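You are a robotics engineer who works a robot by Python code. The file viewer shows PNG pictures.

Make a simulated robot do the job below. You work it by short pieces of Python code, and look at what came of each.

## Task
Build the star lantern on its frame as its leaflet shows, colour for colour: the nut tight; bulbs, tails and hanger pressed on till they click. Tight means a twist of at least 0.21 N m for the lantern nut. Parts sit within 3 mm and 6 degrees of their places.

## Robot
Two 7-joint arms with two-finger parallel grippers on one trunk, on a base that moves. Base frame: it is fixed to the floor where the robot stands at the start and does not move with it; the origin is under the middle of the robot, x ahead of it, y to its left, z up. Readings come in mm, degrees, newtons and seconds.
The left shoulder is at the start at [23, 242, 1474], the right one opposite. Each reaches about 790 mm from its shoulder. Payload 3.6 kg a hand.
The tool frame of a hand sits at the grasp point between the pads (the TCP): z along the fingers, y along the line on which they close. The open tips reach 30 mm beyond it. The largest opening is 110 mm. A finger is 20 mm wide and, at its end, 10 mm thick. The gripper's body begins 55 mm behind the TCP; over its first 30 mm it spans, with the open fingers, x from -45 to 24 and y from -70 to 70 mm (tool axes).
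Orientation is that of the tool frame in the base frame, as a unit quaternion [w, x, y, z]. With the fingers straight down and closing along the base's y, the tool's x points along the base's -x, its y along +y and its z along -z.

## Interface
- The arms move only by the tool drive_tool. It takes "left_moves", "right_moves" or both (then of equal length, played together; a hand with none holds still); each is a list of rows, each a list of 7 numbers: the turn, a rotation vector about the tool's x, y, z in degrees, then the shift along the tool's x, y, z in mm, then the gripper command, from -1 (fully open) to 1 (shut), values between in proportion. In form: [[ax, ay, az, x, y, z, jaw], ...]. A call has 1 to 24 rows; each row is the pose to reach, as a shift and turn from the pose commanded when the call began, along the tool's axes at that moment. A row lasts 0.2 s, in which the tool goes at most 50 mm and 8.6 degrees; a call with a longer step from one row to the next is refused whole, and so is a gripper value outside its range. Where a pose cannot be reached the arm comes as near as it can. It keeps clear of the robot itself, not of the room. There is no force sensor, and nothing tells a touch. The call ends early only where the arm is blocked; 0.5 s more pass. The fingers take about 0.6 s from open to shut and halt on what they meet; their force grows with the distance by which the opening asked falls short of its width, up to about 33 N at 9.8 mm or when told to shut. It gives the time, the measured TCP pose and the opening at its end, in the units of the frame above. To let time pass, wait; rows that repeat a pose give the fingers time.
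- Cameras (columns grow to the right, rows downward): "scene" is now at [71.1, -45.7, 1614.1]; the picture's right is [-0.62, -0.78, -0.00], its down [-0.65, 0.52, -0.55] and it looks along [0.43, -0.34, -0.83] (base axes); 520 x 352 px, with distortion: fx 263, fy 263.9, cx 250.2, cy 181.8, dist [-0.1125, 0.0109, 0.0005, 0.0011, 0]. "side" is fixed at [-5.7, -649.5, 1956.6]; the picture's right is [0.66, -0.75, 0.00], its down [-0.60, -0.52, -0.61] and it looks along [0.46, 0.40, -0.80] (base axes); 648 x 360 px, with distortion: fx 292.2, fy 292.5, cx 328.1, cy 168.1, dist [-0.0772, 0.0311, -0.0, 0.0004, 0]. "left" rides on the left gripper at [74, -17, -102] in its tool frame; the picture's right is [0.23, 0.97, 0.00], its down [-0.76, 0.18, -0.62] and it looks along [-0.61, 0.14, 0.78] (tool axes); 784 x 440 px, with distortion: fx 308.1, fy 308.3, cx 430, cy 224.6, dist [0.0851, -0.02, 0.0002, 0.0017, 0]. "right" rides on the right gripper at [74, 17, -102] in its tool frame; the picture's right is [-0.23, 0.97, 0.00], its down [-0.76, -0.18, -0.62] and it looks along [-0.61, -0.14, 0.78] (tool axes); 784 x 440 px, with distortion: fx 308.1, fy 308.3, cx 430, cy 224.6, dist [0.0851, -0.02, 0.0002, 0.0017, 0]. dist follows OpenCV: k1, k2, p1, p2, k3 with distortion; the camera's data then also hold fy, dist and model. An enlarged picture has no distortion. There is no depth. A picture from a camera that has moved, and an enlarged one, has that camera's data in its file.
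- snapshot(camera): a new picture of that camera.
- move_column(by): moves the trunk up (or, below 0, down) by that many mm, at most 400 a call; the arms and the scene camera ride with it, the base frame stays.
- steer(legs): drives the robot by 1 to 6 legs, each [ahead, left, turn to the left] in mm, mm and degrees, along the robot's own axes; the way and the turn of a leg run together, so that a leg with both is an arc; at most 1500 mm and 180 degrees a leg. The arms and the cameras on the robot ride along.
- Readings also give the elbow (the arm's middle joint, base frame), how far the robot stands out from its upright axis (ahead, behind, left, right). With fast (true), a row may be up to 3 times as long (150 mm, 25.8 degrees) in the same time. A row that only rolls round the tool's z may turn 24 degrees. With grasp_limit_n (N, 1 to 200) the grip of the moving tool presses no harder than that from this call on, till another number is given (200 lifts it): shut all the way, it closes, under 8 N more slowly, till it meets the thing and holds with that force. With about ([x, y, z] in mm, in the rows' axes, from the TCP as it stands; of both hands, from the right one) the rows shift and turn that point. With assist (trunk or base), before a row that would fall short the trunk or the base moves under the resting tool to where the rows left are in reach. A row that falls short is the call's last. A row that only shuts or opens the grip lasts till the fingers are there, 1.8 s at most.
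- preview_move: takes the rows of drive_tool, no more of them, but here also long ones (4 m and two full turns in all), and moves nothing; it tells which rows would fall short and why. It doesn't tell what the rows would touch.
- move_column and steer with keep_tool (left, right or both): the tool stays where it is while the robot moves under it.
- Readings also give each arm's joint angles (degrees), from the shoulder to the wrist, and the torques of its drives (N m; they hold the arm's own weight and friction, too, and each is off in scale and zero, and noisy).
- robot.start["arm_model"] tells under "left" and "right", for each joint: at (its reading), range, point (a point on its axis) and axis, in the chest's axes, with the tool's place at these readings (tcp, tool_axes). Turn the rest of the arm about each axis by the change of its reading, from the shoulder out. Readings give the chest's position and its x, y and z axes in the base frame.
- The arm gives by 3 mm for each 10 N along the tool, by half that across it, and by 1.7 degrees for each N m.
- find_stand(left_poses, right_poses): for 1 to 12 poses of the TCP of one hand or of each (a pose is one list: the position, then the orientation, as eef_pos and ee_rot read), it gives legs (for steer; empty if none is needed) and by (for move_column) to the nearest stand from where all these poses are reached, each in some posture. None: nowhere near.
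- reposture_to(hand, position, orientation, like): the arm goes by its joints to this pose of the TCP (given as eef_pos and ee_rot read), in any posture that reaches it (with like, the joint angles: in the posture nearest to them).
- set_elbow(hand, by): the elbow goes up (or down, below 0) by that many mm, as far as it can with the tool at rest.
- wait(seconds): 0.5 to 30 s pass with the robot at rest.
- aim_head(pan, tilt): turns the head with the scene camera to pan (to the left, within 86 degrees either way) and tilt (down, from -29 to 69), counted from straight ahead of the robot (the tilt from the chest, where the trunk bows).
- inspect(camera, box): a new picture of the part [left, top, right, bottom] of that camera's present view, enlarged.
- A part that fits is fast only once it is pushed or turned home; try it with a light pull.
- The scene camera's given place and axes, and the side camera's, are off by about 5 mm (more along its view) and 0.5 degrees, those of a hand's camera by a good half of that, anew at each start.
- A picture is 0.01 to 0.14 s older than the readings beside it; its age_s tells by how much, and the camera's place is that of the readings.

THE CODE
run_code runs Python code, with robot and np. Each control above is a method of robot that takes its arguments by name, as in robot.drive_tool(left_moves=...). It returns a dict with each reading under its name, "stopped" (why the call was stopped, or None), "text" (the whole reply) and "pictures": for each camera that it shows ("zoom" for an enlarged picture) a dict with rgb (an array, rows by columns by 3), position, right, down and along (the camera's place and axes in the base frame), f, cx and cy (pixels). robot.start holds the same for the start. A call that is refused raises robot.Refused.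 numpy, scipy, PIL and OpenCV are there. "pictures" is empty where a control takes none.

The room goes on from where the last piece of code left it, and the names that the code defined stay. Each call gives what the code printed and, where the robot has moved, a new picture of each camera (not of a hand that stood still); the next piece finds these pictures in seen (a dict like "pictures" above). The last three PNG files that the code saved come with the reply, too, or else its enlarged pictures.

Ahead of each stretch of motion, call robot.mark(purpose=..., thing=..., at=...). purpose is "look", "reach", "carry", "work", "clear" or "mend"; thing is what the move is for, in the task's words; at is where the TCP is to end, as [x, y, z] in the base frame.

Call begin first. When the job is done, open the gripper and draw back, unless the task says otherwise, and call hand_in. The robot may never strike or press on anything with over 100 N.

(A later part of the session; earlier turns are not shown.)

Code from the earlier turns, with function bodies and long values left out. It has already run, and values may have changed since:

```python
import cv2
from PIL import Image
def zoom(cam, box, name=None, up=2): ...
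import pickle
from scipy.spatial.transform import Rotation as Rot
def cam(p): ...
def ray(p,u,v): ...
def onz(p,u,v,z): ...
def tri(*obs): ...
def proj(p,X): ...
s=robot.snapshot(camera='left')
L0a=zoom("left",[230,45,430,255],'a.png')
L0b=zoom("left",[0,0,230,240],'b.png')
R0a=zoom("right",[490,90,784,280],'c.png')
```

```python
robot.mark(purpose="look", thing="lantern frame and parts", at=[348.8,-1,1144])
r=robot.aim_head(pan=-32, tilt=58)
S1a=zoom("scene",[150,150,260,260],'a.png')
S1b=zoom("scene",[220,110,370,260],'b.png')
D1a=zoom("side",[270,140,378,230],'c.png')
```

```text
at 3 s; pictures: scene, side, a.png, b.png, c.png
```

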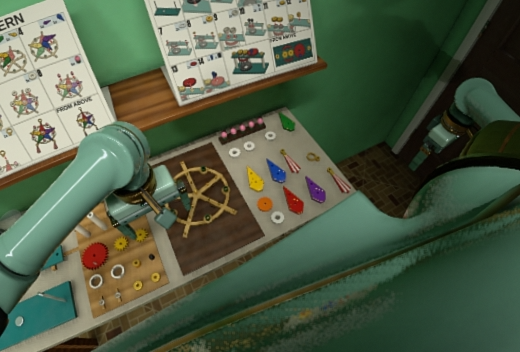

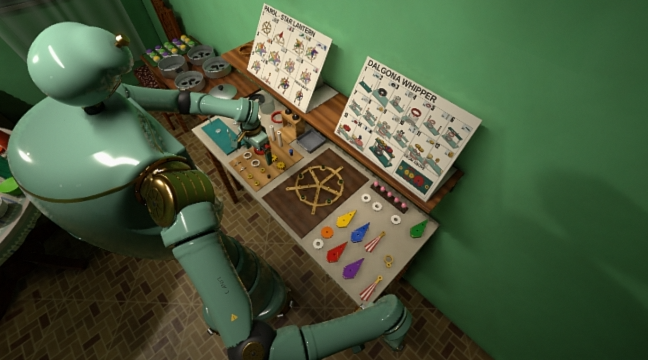

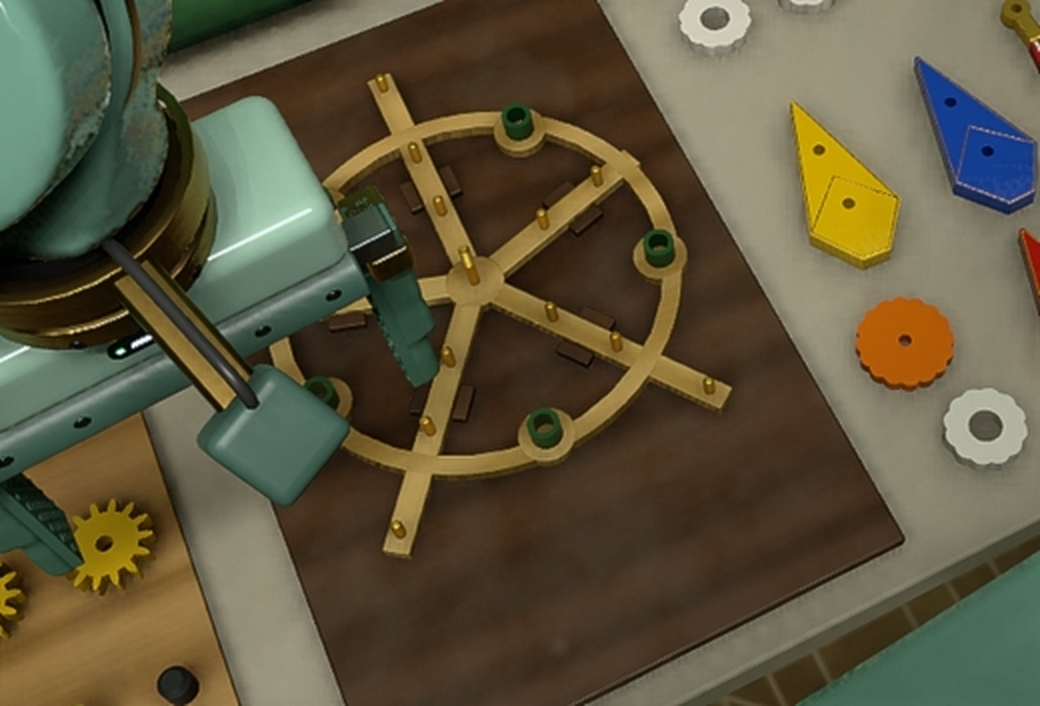

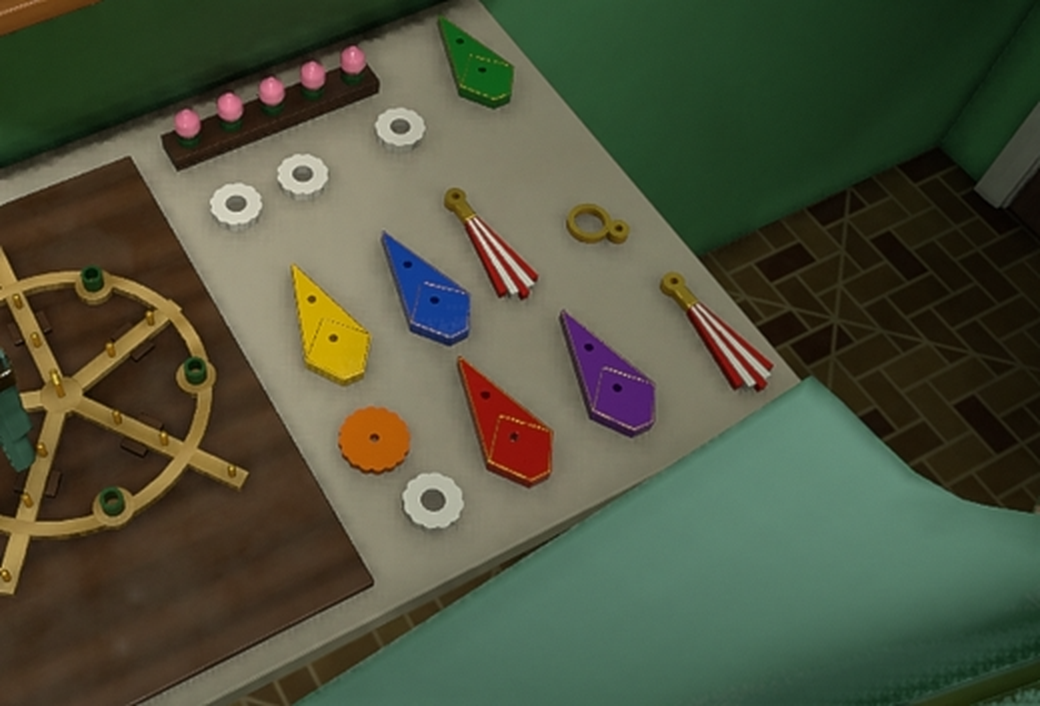

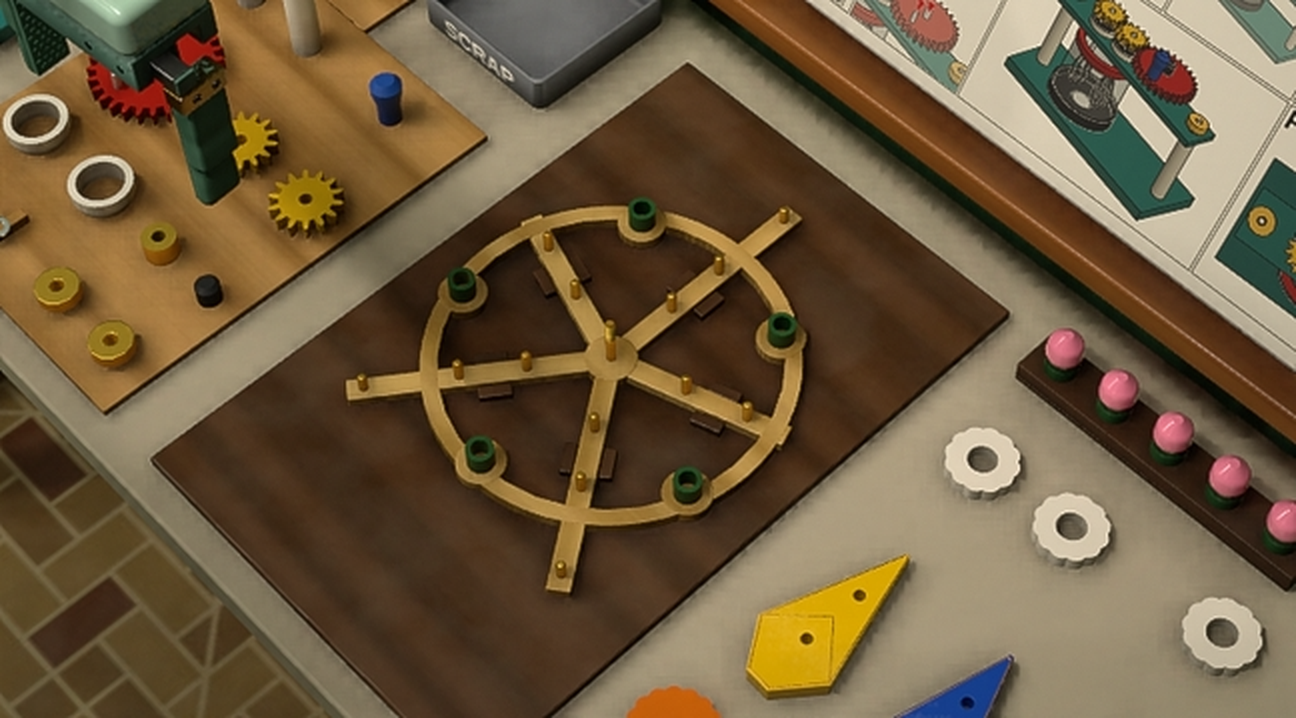

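```python
h=lambda p,u,v:(p,(u+.5)/2-.5,(v+.5)/2-.5)
Lp={'O':(737,575),'A1':(739,650),'A2':(729,729),'A3':(718,828),'B1':(880,611),'B2':(973,664),'C1':(856,467),'C2':(941,402),'C3':(1070,302),'D2':(609,306),'D3':(505,124)}
Sp={'O':(463,249),'A1':(437,199),'A2':(414,146),'A3':(380,77),'C1':(446,351),'C2':(426,420),'C3':(396,524),'D1':(550,306),'D2':(615,336),'D3':(709,381),'E1':(542,212),'E2':(596,170)}
Dp={'O':(610,324),'A1':(671,295),'A2':(719,259),'A3':(785,210),'B1':(575,282),'B2':(547,235),'C1':(526,355),'C2':(458,363),'C3':(362,377),'D1':(594,416),'D2':(581,476),'D3':(561,565),'E1':(686,379),'E2':(747,405)}
for k in Dp:
    ob=[h(p,*d[k]) for p,d in ((L0a,Lp),(S1a,Sp),(D1a,Dp)) if k in d]
    print(k,*tri(*ob))
print('yellow h1',tri(h(L0b,585,338),h(S1a,849,203),h(D1a,806,638),h(R0a,1176,612)))
print('yellow h1 LR',tri(h(L0b,585,338),h(R0a,1176,612)))
print('orange',tri(h(L0b,589,65),h(S1a,905,340),h(R0a,1339,354)))
print('orange LR',tri(h(L0b,589,65),h(R0a,1339,354)))
print('red h1',tri(h(S1b,514,437),h(R0a,1066,248)))
print('red h2',tri(h(S1b,486,395),h(R0a,1015,379)))
print('mat corner',tri(h(S1a,903,539),h(zoom('side',[270,140,450,310]),0,0))[0]*0)
for k in 'position right down along'.split(): print(k, repr(L0a[k].tolist()), S1a[k].tolist())
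```

```text
O [ 540.02 -116.62  859.21] [7.16, 5.97, 1.33]
A1 [ 588.61 -120.46  838.48] [8.9, 6.74, 2.21]
A2 [ 628.6  -124.23  836.77] [8.79, 6.68, 2.11]
A3 [ 686.21 -128.61  832.63] [8.78, 6.95, 1.89]
B1 [555.16 -72.79 838.74] [4.9, 4.9]
B2 [569.67 -37.   839.57] [4.59, 4.59]
C1 [502.   -84.2  838.41] [6.91, 5.7, 1.49]
C2 [471.45 -58.82 839.7 ] [6.54, 5.4, 1.61]
C3 [428.88 -23.34 839.55] [5.73, 5.41, 1.35]
D1 [ 501.69 -140.7   836.58] [2.01, 2.01]
D2 [ 463.39 -162.94  838.72] [5.94, 5.22, 1.36]
D3 [ 416.3  -191.5   835.91] [5.2, 4.66, 1.25]
E1 [ 555.32 -163.77  837.59] [2.51, 2.51]
E2 [ 564.45 -201.92  837.62] [2.12, 2.12]
yellow h1 (array([ 476.98, -317.1 ,  815.3 ]), [5.35, 7.24, 3.06, 5.2])
yellow h1 LR (array([ 471.77, -319.  ,  813.79]), [0.51, 0.51])
orange (array([ 389.06, -298.21,  810.17]), [3.67, 7.93, 4.71])
orange LR (array([ 384.89, -299.32,  809.28]), [0.89, 0.89])
red h1 (array([ 336.71, -384.6 ,  811.32]), [5.59, 5.59])
red h2 (array([ 376.85, -387.98,  811.27]), [5.49, 5.49])
mat corner [ 0. -0.  0.]
position [273.0, -18.6, 1245.8] [74.4, -37.9, 1612.2]
right [-0.2276, 0.9738, 0.0005] [-0.529, -0.8486, -0.0001]
down [0.7625, 0.1779, 0.622] [-0.7203, 0.449, -0.5287]
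along [0.6055, 0.1419, -0.783] [0.4488, -0.2796, -0.8488]
at 3 s; pictures: 028_zoom.png
```

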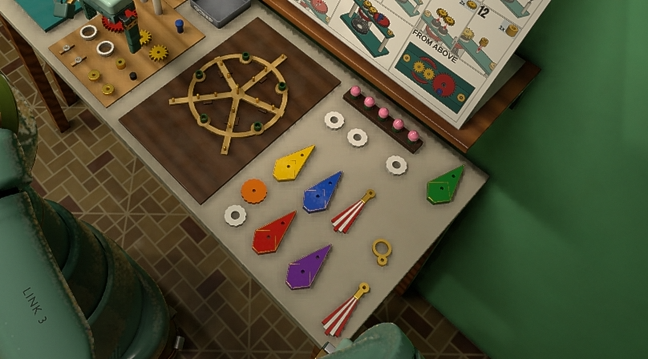

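```python
import os,time
SZ={'left':(784,440),'right':(784,440),'scene':(520,352),'side':(648,360)}
def mosaic(camn, box, mag=5.0, step=None):
    """one undistorted pinhole picture of the part 'box' of the camera's view, put together from enlargements"""
    s=robot.snapshot(camera=camn); P=s['pictures'][camn]
    W,H=SZ[camn]; x0,y0,x1,y1=[float(b) for b in box]
    x0=max(0,x0);y0=max(0,y0);x1=min(W,x1);y1=min(H,y1)
    K=np.array([[P['f'],0,P['cx']],[0,P['fy'],P['cy']],[0,0,1.]])
    bd=np.array([[x,y] for x in np.linspace(x0,x1,5) for y in np.linspace(y0,y1,5)])
    n=cv2.undistortPoints(bd[:,None,:],K,np.array(P['dist'],float))[:,0]
    F=P['f']*mag
    a=n.min(0)*F; b=n.max(0)*F
    w,hh=int(b[0]-a[0]),int(b[1]-a[1]); cx,cy=-a[0],-a[1]
    acc=np.zeros((hh,w,3),np.float32); wt=np.zeros((hh,w),np.float32)
    tw,th=W/mag,H/mag
    nx=max(1,int(np.ceil((x1-x0-tw)/(tw*0.85)))+1); ny=max(1,int(np.ceil((y1-y0-th)/(th*0.85)))+1)
    xs=np.linspace(x0,x1-tw,nx) if nx>1 else [min(max(0,(x0+x1-tw)/2),W-tw)]
    ys=np.linspace(y0,y1-th,ny) if ny>1 else [min(max(0,(y0+y1-th)/2),H-th)]
    for xx in xs:
        for yy in ys:
            z=robot.inspect(camera=camn,box=[int(xx),int(yy),min(W,int(xx+tw)+1),min(H,int(yy+th)+1)])['pictures']['zoom']
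            k=F/z['f']
            M=np.array([[k,0,cx-k*z['cx']],[0,k,cy-k*z['cy']]])
            im=z['rgb'].astype(np.float32); hz,wz=im.shape[:2]
            m=np.minimum(np.minimum(np.arange(wz),np.arange(wz)[::-1])[None,:],np.minimum(np.arange(hz),np.arange(hz)[::-1])[:,None]).astype(np.float32)
            m=np.clip(m-1,0,30)**2
            mw=cv2.warpAffine(m,M,(w,hh),flags=cv2.INTER_LINEAR)
            acc+=cv2.warpAffine(im,M,(w,hh),flags=cv2.INTER_CUBIC)*mw[...,None]; wt+=mw
    rgb=np.clip(acc/np.maximum(wt,1e-6)[...,None],0,255).astype(np.uint8)
    out={k:np.array(P[k],float) for k in ('position','right','down','along')}
    out.update(rgb=rgb,f=F,cx=cx,cy=cy,cam=camn,valid=wt>1e-3)
    out['read']={k:v for k,v in s.items() if k not in('pictures','text')}
    return out
def show(p,name='a.png',box=None,width=1200,pts=None,lines=None):
    im=p['rgb'] if isinstance(p,dict) else p
    if box is None: box=[0,0,im.shape[1],im.shape[0]]
    x0,y0,x1,y1=[int(b) for b in box]; x0=max(0,x0);y0=max(0,y0)
    im=im[y0:y1,x0:x1]; k=width/im.shape[1]
    if im.shape[0]*k>1000: k=1000/im.shape[0]
    im=cv2.resize(im,None,fx=k,fy=k,interpolation=cv2.INTER_AREA if k<1 else cv2.INTER_CUBIC)
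    tf=lambda q:((np.atleast_2d(q)-[x0,y0]+.5)*k-.5)
    if pts is not None:
        for q in tf(pts):
            if np.all(np.isfinite(q)) and abs(q).max()<1e4: cv2.circle(im,(int(q[0]*16),int(q[1]*16)),16,(0,255,255),-1,cv2.LINE_AA,4)
    if lines is not None:
        for l in lines: cv2.polylines(im,[(tf(l)*16).astype(np.int32)],False,(0,255,255),1,cv2.LINE_AA,4)
    Image.fromarray(im).save(name)
    return x0,y0,k
t0=time.time()
V={}
V['L0']=mosaic('left',[0,0,784,300],5); print(time.time()-t0)
V['R0']=mosaic('right',[480,60,784,330],5)
V['S0']=mosaic('scene',[60,50,370,300],6)
V['D0']=mosaic('side',[185,60,475,315],6); print(time.time()-t0)
print(V['L0']['read'])
print(show(V['S0'],'a.png',width=1400),show(V['D0'],'b.png',width=1400))
pickle.dump(V,open('V0.pkl','wb'))
```

```text
29.516638040542603
70.54869771003723
{'stopped': None, 'taken': ''}
(0, 0, 0.6049606775559588) (0, 0, 0.6349206349206349)
at 3 s; pictures: a.png, b.png
```

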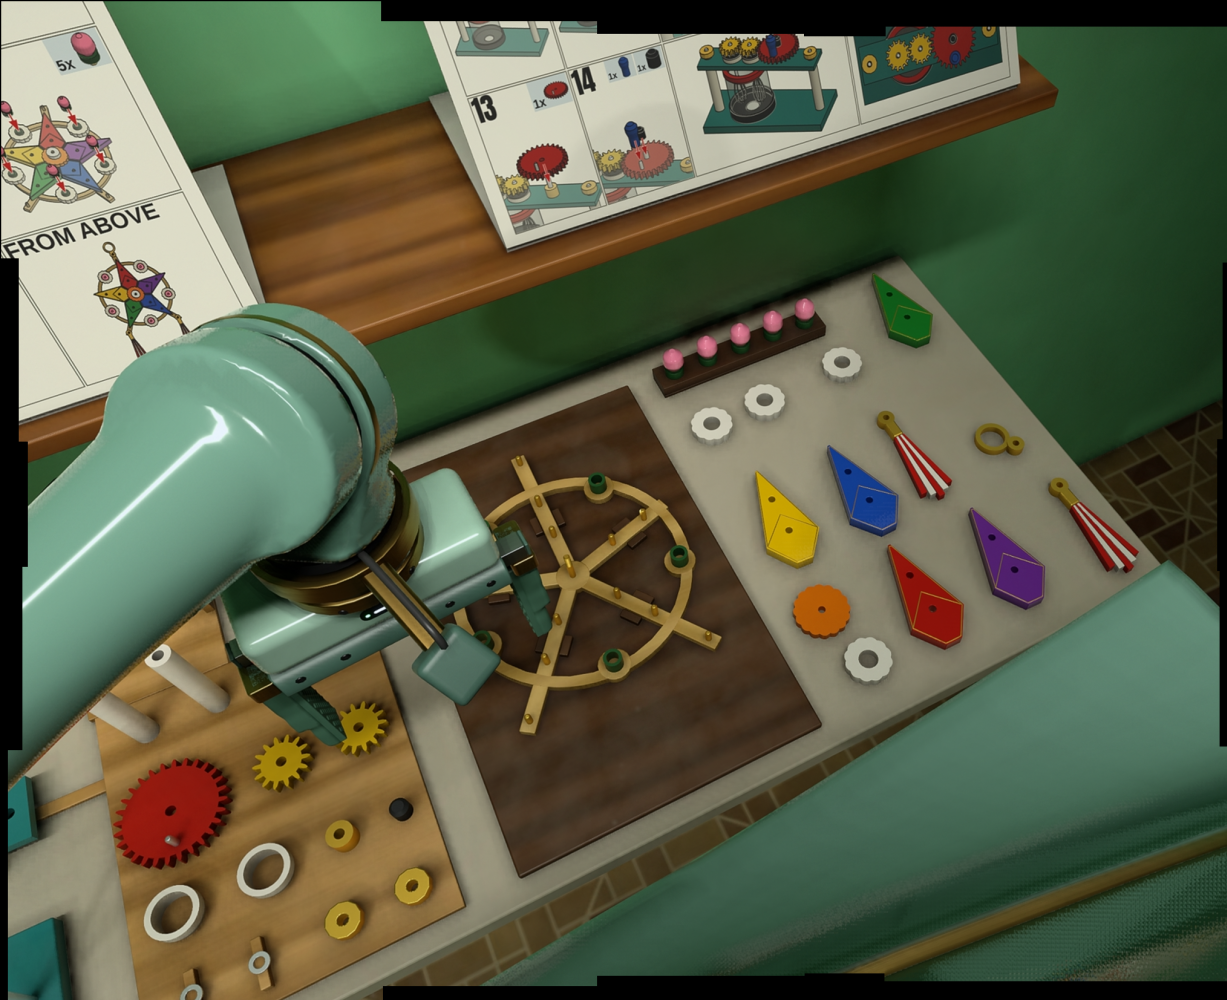

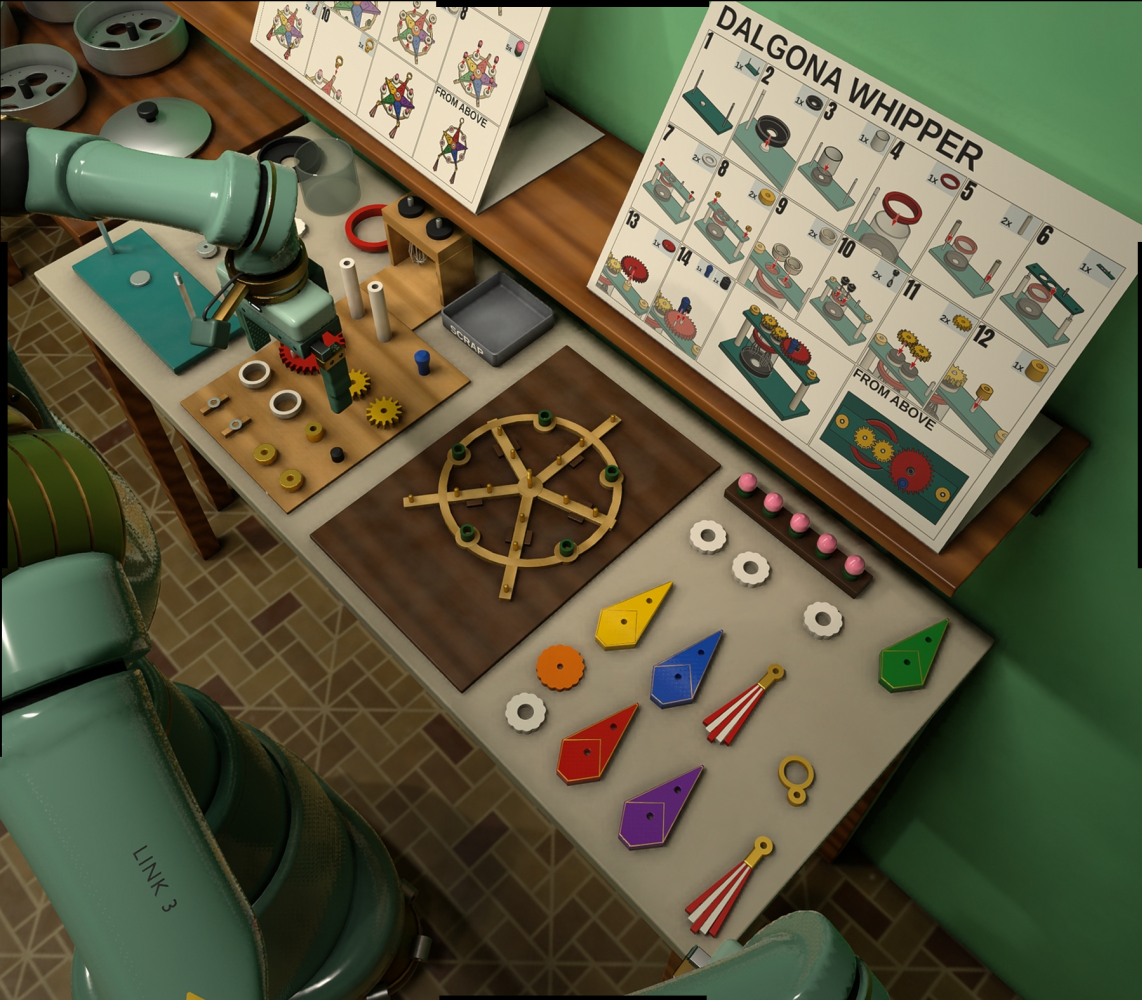

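```python
print(show(V['L0'],'a.png',width=1600),show(V['R0'],'b.png',width=1100))
```

```text
(0, 0, 0.4401650618982118) (0, 0, 0.7558578987150416)
at 3 s; pictures: a.png, b.png
```

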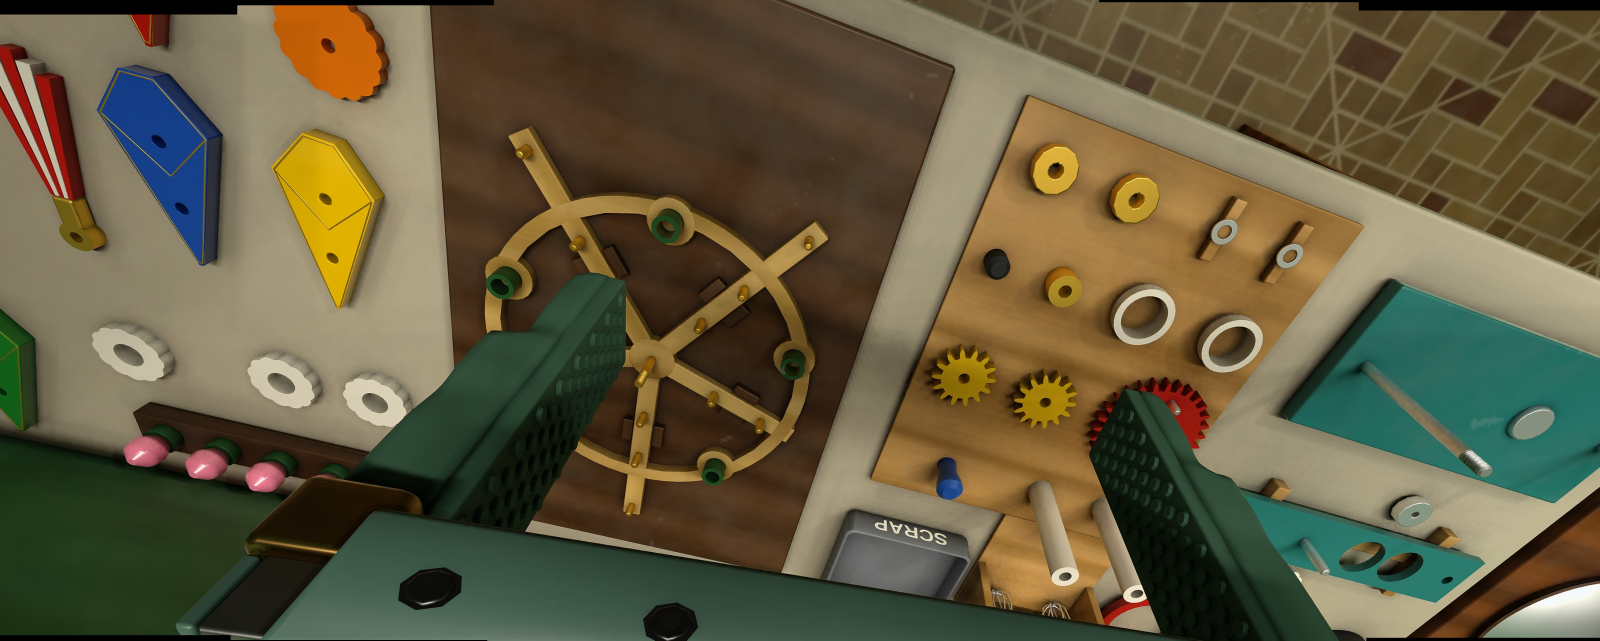

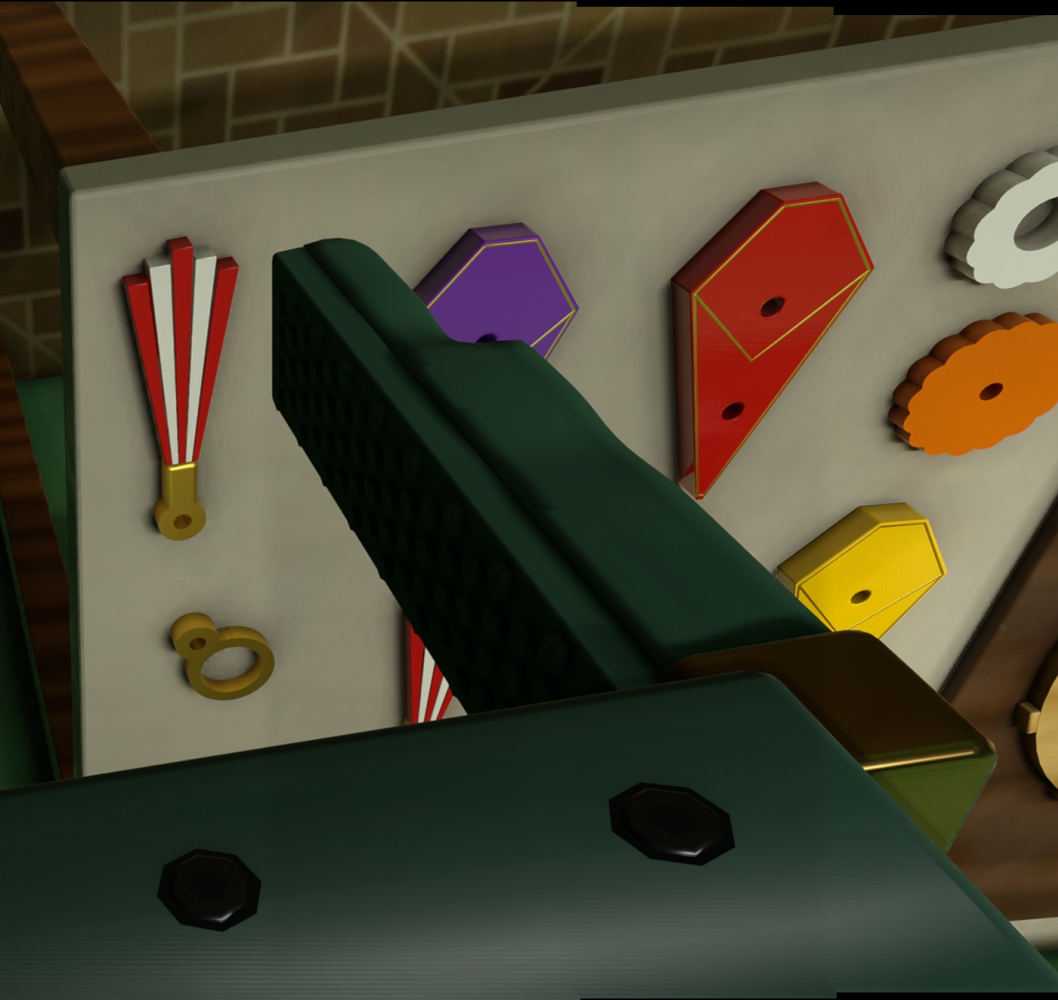

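```python
from scipy.optimize import least_squares
pk={
'L0':(0.440165,dict(o=(328,45),y1=(325,199),y2=(332,258),b1=(158,141),b2=(181,208),t1=(76,237),ros3=(128,355),ros2=(281,383),ros1=(375,403),matNL=(954,68),sCD=(666,226),sDE=(502,285),sBC=(792,364),sAB=(713,472),gearA=(964,378),gearB=(1045,402),nutA=(1056,171),nutB=(1136,200),nut=(1415,514),tube1=(1065,576),tube2=(1136,593))),
'R0':(0.755858,dict(o=(991,391),y1=(861,597),r1=(772,306),r2=(733,410),t2=(182,521),hg=(197,644))),
'S0':(0.604961,dict(o=(822,609),y1=(789,530),y2=(771,499),b1=(869,500),b2=(848,471),r1=(932,608),r2=(910,575),p1=(1014,569),p2=(992,537),g1=(907,317),g2=(889,294),t1=(885,418),t2=(1058,486),hg=(1015,442),ros1=(712,423),ros2=(764,399),ros3=(842,362),ros4=(868,659),sEA=(597,480),sDE=(679,553),sCD=(613,658),gearA=(358,727),gearB=(281,761),nutA=(412,886),nutB=(342,920),tube1=(158,656),matFR=(628,386),matNR=(821,724),matNL=(520,876),shelf=(1057,93),lfBL=(507,250),lfBR=(1019,86),tabFR=(901,256),bulb1=(673,351),bulb2=(707,338),bulb3=(740,325),bulb4=(773,312),bulb5=(805,300))),
'D0':(0.634921,dict(o=(560,666),y1=(624,622),y2=(649,601),b1=(678,677),b2=(701,653),r1=(587,752),r2=(613,726),p1=(650,816),p2=(677,790),g1=(907,662),g2=(929,639),t1=(776,671),t2=(764,845),hg=(797,795),ros1=(708,535),ros2=(751,568),ros3=(823,619),ros4=(525,712),sAB=(545,416),sEA=(612,472),sDE=(568,547),sCD=(467,532),sBC=(458,451),gearA=(383,411),nutA=(290,478),nutB=(264,453),tube1=(376,286),tube2=(348,263),nut=(206,247),matFR=(720,465),matNR=(462,690),matNL=(311,536),shelf=(953,590),lfBL=(587,286),lfBR=(940,553),tabFR=(996,641),bulb1=(748,476),bulb2=(773,496),bulb3=(800,516),bulb4=(827,537),bulb5=(855,559)))}
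OBS={v:{n:(np.array(q)+.5)/k-.5 for n,q in d.items()} for v,(k,d) in pk.items()}
def conv(p,q,u,v):
    return np.array([(u-p['cx'])/p['f']*q['f']+q['cx'],(v-p['cy'])/p['f']*q['f']+q['cy']])
for vn,p,d in (('L0',L0a,Lp),('S0',S1a,Sp),('D0',D1a,Dp)):
    for n,q in d.items(): OBS[vn][n]=conv(p,V[vn],*h(p,*q)[1:])
def corr(p,d):
    o,R=cam(p); U,_,Vt=np.linalg.svd(R); R=U@Vt
    o2=o+R@d[:3]; R2=R@Rot.from_rotvec(np.radians(d[3:6])).as_matrix()
    q=dict(p); q.update(position=o2,right=R2[:,0],down=R2[:,1],along=R2[:,2]); return q
names=sorted({n for v in OBS for n in OBS[v] if sum(n in OBS[w] for w in OBS)>1})
X0=np.array([tri(*[(V[v],*OBS[v][n]) for v in OBS if n in OBS[v]])[0] for n in names])
vs=list(OBS); sig={'L0':(2.5,.3),'R0':(2.5,.3),'S0':(5,.5),'D0':(5,.5)}
def res(x):
    out=[];X=x[6*len(vs):].reshape(-1,3)
    for i,v in enumerate(vs):
        d=x[6*i:6*i+6];p=corr(V[v],d)
        idx=[j for j,n in enumerate(names) if n in OBS[v]]
        out.append(((proj(p,X[idx])-np.array([OBS[v][names[j]] for j in idx]))/1.5).ravel())
        out.append(d/np.repeat(sig[v],3))
    return np.concatenate(out)
s=least_squares(res,np.r_[np.zeros(6*len(vs)),X0.ravel()],loss='soft_l1')
print(np.sqrt(np.mean(s.fun**2)))
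C={v:corr(V[v],s.x[6*i:6*i+6]) for i,v in enumerate(vs)}
for i,v in enumerate(vs): print(v,s.x[6*i:6*i+6])
P0=dict(zip(names,s.x[6*len(vs):].reshape(-1,3)))
for n in names: print(n,P0[n])
```

```text
0.4145097801522586
L0 [ 0.57  0.56 -2.53 -0.07  0.05 -0.26]
R0 [ 0.39  0.08  1.81 -0.01 -0.32  0.27]
S0 [ 0.86  2.94  3.29 -0.23  0.51  0.03]
D0 [ 1.44  0.24 -1.68 -0.34  0.02  0.02]
A1 [ 587.66 -124.58  830.27]
A2 [ 627.74 -128.16  828.9 ]
A3 [ 684.89 -132.58  826.17]
B1 [557.85 -74.44 828.98]
B2 [572.88 -37.86 829.79]
C1 [501.67 -87.54 828.17]
C2 [471.15 -61.7  828.42]
C3 [428.46 -25.58 827.37]
D1 [ 496.65 -146.17  829.48]
D2 [ 462.46 -167.37  829.82]
D3 [ 415.12 -196.27  826.52]
E1 [ 550.39 -169.45  830.37]
E2 [ 559.36 -207.72  830.38]
O [ 539.23 -120.49  851.35]
b1 [ 462.3  -409.81  812.11]
b2 [ 502.35 -411.75  811.98]
bulb1 [ 704.36 -324.59  852.96]
bulb2 [ 700.13 -363.66  854.08]
bulb3 [ 698.03 -403.24  853.67]
bulb4 [ 694.22 -442.78  854.87]
bulb5 [ 691.41 -482.46  854.  ]
g1 [ 642.14 -590.26  813.44]
g2 [ 682.71 -594.47  813.13]
gearA [503.   102.31 814.86]
gearB [509.31 168.23 813.73]
hg [ 440.69 -581.41  810.58]
lfBL [ 593.04 -159.45 1153.07]
lfBR [ 553.2  -578.6  1152.45]
matFR [ 723.19 -275.37  808.66]
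matNL [318.91  37.58 801.23]
matNR [ 295.51 -239.88  806.38]
nut [535.62 507.57 823.1 ]
nutA [354.4  112.03 813.79]
nutB [359.06 167.34 812.45]
o [ 387.68 -302.29  808.02]
p1 [ 323.36 -480.88  813.27]
p2 [ 362.19 -485.44  813.98]
r1 [ 332.05 -389.3   812.19]
r2 [ 371.43 -392.64  812.52]
ros1 [ 630.59 -325.71  810.41]
ros2 [ 628.3  -390.3   810.17]
ros3 [ 627.8  -490.68  810.61]
ros4 [ 322.53 -309.62  809.47]
sAB [626.08 -67.87 825.1 ]
sBC [514.76 -22.03 825.95]
sCD [ 437.73 -112.48  826.13]
sDE [ 501.96 -215.43  824.42]
sEA [ 616.59 -187.3   827.24]
shelf [ 533.87 -603.39 1147.95]
t1 [ 539.45 -486.37  810.3 ]
t2 [ 376.98 -584.51  809.2 ]
tabFR [ 736.35 -652.53  801.72]
tube1 [597.15 201.11 903.93]
tube2 [602.85 260.89 903.35]
y1 [ 475.24 -322.28  812.24]
y2 [ 514.84 -327.45  812.32]
at 3 s; pictures: none, as the robot has not moved
```

```python
p=zoom("side",[0,60,420,360],'a.png')
p2=zoom("side",[410,150,480,230],'b.png')
Q=np.array([0,0,1,0.])
poses=[[330,-389,832,*Q],[642,-590,832,*Q],[700,-325,865,*Q],[691,-482,865,*Q],[685,-132,850,*Q],[428,-25,850,*Q],[322,-310,832,*Q],[360,-585,832,*Q]]
print(robot.find_stand(right_poses=poses)['text'])
print(robot.find_stand(right_poses=[[330,-389,832,*Q],[585,-124,850,*Q],[475,-322,832,*Q]])['text'])
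print(robot.find_stand(left_poses=[[535,507,840,*Q],[650,400,832,*Q],[540,-120,880,*Q]])['text'])
```

```text
legs: [[150.0, -75.0, 0.0], [0.0, 0.0, 30.0]]
by: -200.0
legs: []
by: -400.0
legs: [[150.0, 0.0, 0.0]]
by: -300.0
at 3 s; pictures: scene, side, a.png, b.png
```

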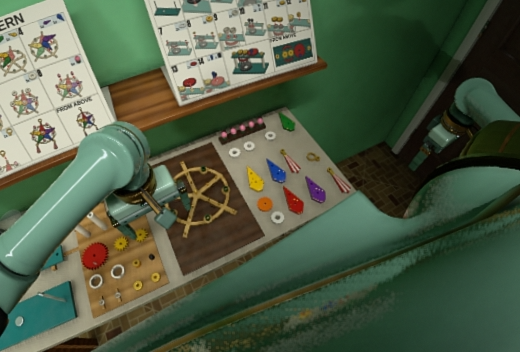

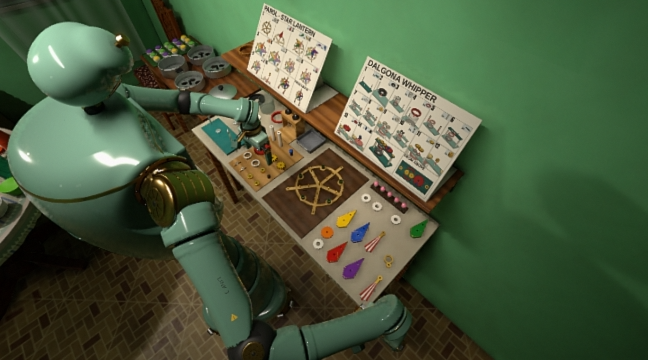

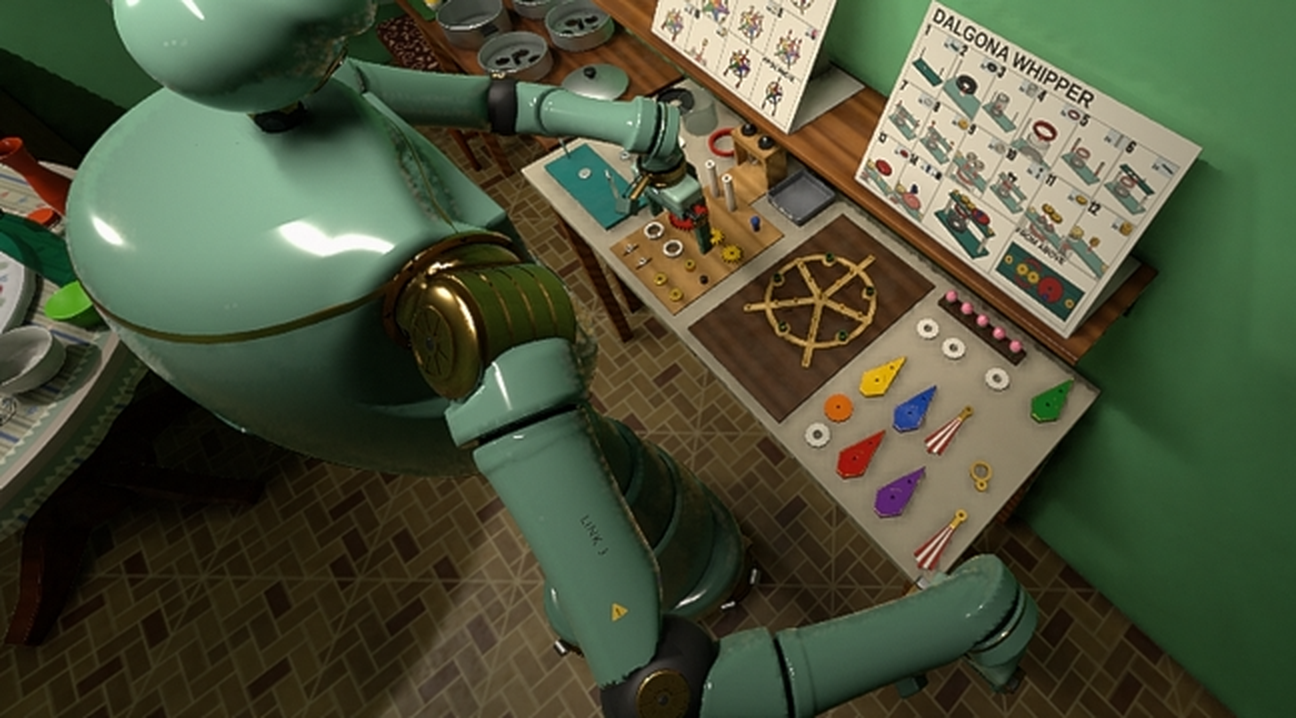

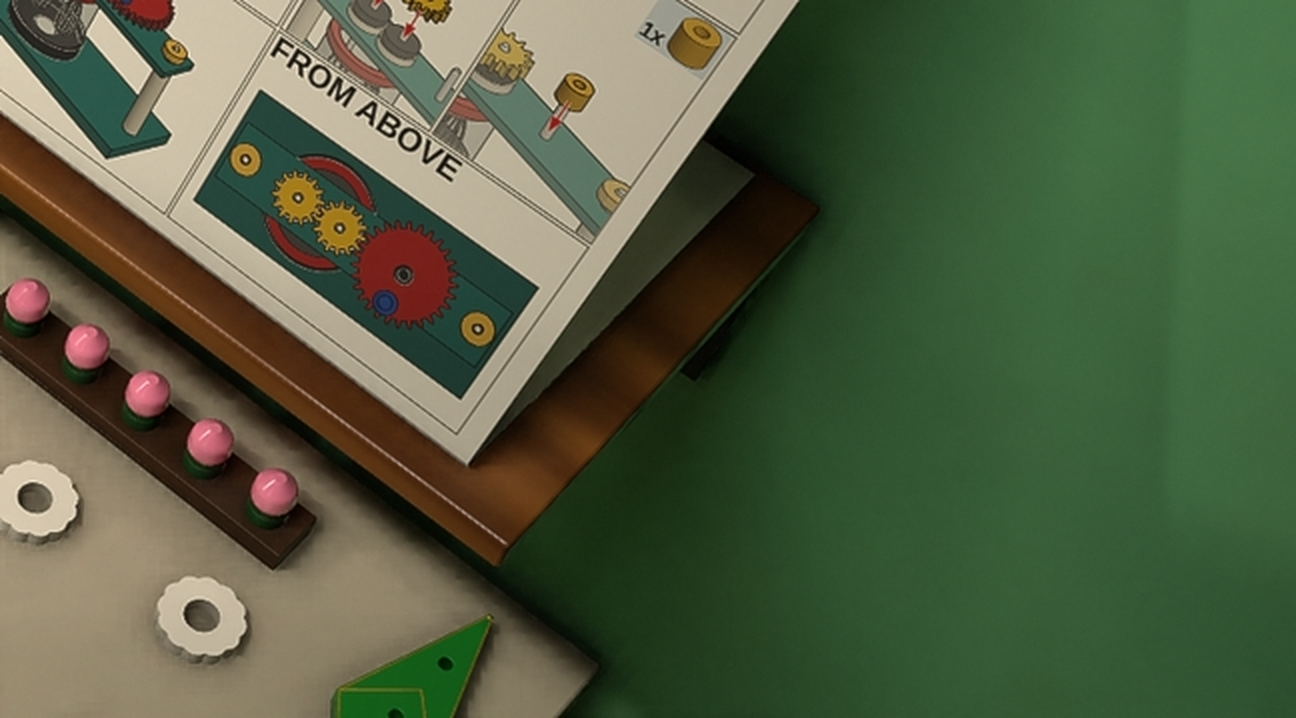

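```python
AM=robot.start['arm_model']
def fk(hand,q,chest=None,axes=None):
    m=AM[hand]; T=np.eye(4); pts=[];axs=[]
    for i in range(7):
        a=np.array(m['axis'][i]);a/=np.linalg.norm(a);p=np.array(m['point'][i])
        pts.append(T[:3,:3]@p+T[:3,3]); axs.append(T[:3,:3]@a)
        R=Rot.from_rotvec(a*np.radians(q[i]-m['at'][i])).as_matrix()
        J=np.eye(4);J[:3,:3]=R;J[:3,3]=p-R@p;T=T@J
    tcp=T[:3,:3]@np.array(m['tcp'])+T[:3,3]; Rt=T[:3,:3]@np.array(m['tool_axes']).T
    pts=np.array(pts);axs=np.array(axs)
    if chest is not None:
        A=np.array(axes).T; pts=pts@A.T+chest; axs=axs@A.T; tcp=A@tcp+chest; Rt=A@Rt
    return tcp,Rt,pts,axs
st=robot.start
for hnd in('left','right'):
    t,Rt,pts,axs=fk(hnd,st[hnd+'_joint angles'],np.array(st['chest position']),st['chest axes']); print(t,pts[[1,3,5]])
def sph(p,X,r):
    o,R=cam(p);d=X-o;D=np.linalg.norm(d);d/=D;a=np.cross(d,[0,0,1.]);a/=np.linalg.norm(a);b=np.cross(d,a)
    th=np.linspace(0,2*np.pi,60);rr=r*np.sqrt(1-(r/D)**2)
    return proj(p,X-d*r*r/D+rr*(np.outer(np.cos(th),a)+np.outer(np.sin(th),b)))
t,Rt,pts,axs=fk('left',st['left_joint angles'],np.array(st['chest position']),st['chest axes'])
W=np.array(st['left_eef_pos'])+[0,0,190]
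for nm,v,box in(('a.png','S0',[0,400,1000,1400]),('b.png','D0',[0,100,700,700])):
    show(C[v],nm,box,900,lines=[sph(C[v],W,r) for r in(40,50)]+[sph(C[v],(W+pts[3])/2,40),sph(C[v],pts[3],50)])
k=0.634921
D=lambda u,v:(C['D0'],(u+.5)/k-.5,(v+.5)/k-.5)
print('table near-left',onz(*D(35,273),800),'front edge',onz(*D(460,735),800),onz(*D(660,940),800),'far-left',onz(*D(308,120),800))
print('ros5',onz(*D(296,227),810))
print('post base',onz(*D(108,255),812),onz(*D(195,332),812))
kl=0.440165
Lf=lambda u,v:(C['L0'],(u+.5)/kl-.5,(v+.5)/kl-.5)
print('post top',tri(D(178,275),Lf(1484,470)),'post base',onz(*Lf(1366,367),812))
print('pin top',onz(*Lf(1326,570),860),'plate corner',onz(*Lf(1484,562),825),onz(*Lf(1436,602),825))
```

```text
[ 347.79    0.56 1143.13] [[  23.2   242.2  1472.8 ]
 [ 265.95  272.07 1276.9 ]
 [ 348.16    0.21 1333.14]]
[ 167.16 -676.87 1080.27] [[  23.2  -241.2  1472.75]
 [ -59.81 -507.84 1330.48]
 [ 167.42 -676.72 1270.29]]
table near-left [350.13 674.85 800.  ] front edge [ 260.12 -271.63  800.  ] [ 240.75 -559.74  800.  ] far-left [840.55 642.48 800.  ]
ros5 [655.98 454.35 810.  ]
post base [436.72 613.03 812.  ] [427.16 397.65 812.  ]
post top (array([420.23, 364.86, 949.71]), [0.28, 0.28]) post base [428.06 384.7  812.  ]
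pin top [582.53 434.77 860.  ] plate corner [569.04 605.01 825.  ] [624.27 602.59 825.  ]
at 3 s; pictures: a.png, b.png
```

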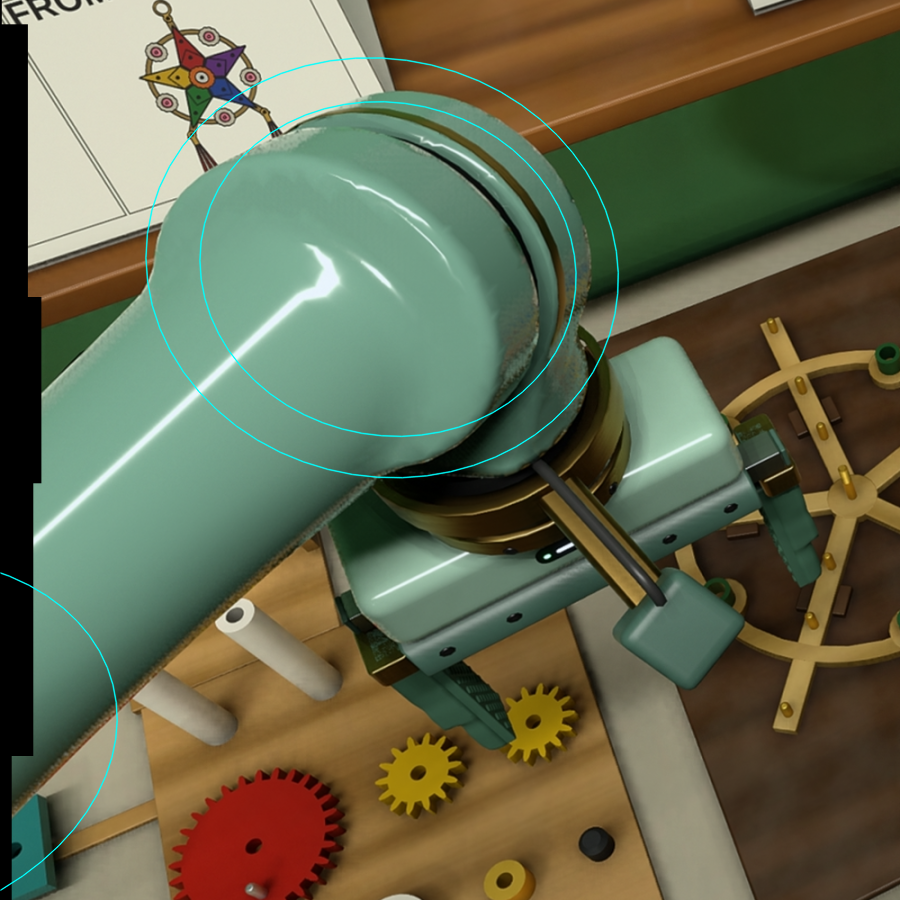

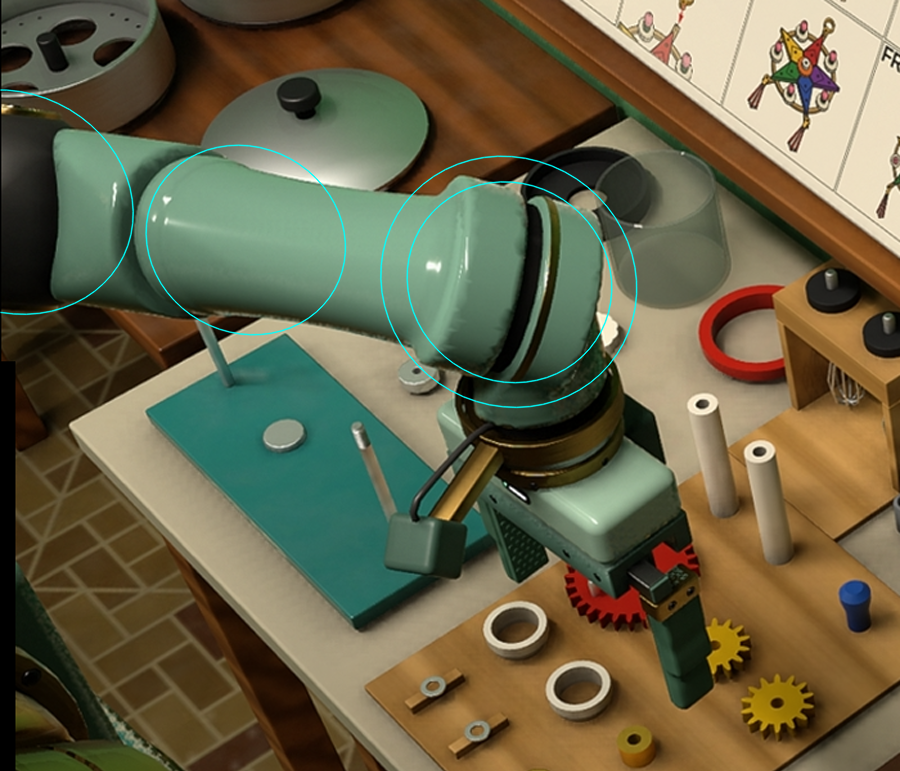

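```python
def rect(p,c,z,half,res=0.15,ang=0):
    """top view of plane z about c; picture up = direction ang, picture left = ang+90"""
    hx,hy=(half,half) if np.isscalar(half) else half
    a=np.radians(ang);e1=np.array([np.cos(a),np.sin(a),0]);e2=np.array([-np.sin(a),np.cos(a),0])
    s=np.arange(hx,-hx-1e-9,-res);t=np.arange(hy,-hy-1e-9,-res)
    X=np.array([c[0],c[1],z])+s[:,None,None]*e1+t[None,:,None]*e2
    uv=proj(p,X.reshape(-1,3)).reshape(len(s),len(t),2).astype(np.float32)
    return cv2.remap(p['rgb'],uv[...,0],uv[...,1],cv2.INTER_CUBIC)
def grid(im,half,res,step=10):
    im=im.copy();hx,hy=(half,half) if np.isscalar(half) else half
    for s in np.arange(-(hx//step)*step,hx+1e-9,step):
        for t in np.arange(-(hy//step)*step,hy+1e-9,step):
            y=int(round((hx-s)/res));x=int(round((hy-t)/res))
            cv2.drawMarker(im,(x,y),(0,255,255) if (s or t) else (255,0,255),cv2.MARKER_CROSS,5,1)
    return im
ang=lambda a,b:np.degrees(np.arctan2(*(P0[b]-P0[a])[1::-1]))
ims=[grid(rect(C['L0'],P0['y1'],812.2,(90,40),.18,ang('y1','y2')),(90,40),.18),grid(rect(C['R0'],P0['r1'],812.3,(90,40),.18,ang('r1','r2')),(90,40),.18),grid(rect(C['R0'],P0['t2']-[40,-3,0],809.5,(90,40),.18,-5),(90,40),.18)]
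Image.fromarray(np.hstack(ims)).save('a.png')
Image.fromarray(grid(rect(C['L0'],P0['O'],815,(165,125),.3,-4.7),(165,125),.3)).save('b.png')
r=robot.preview_move(right_moves=[[0,0,0,-100,200,0,-1]])
print(r)
```

```text
{'stopped': None, 'text': 'every row is in reach', 'every row is in reach': '', 'pictures': {}}
at 3 s; pictures: scene, side, a.png, b.png
```

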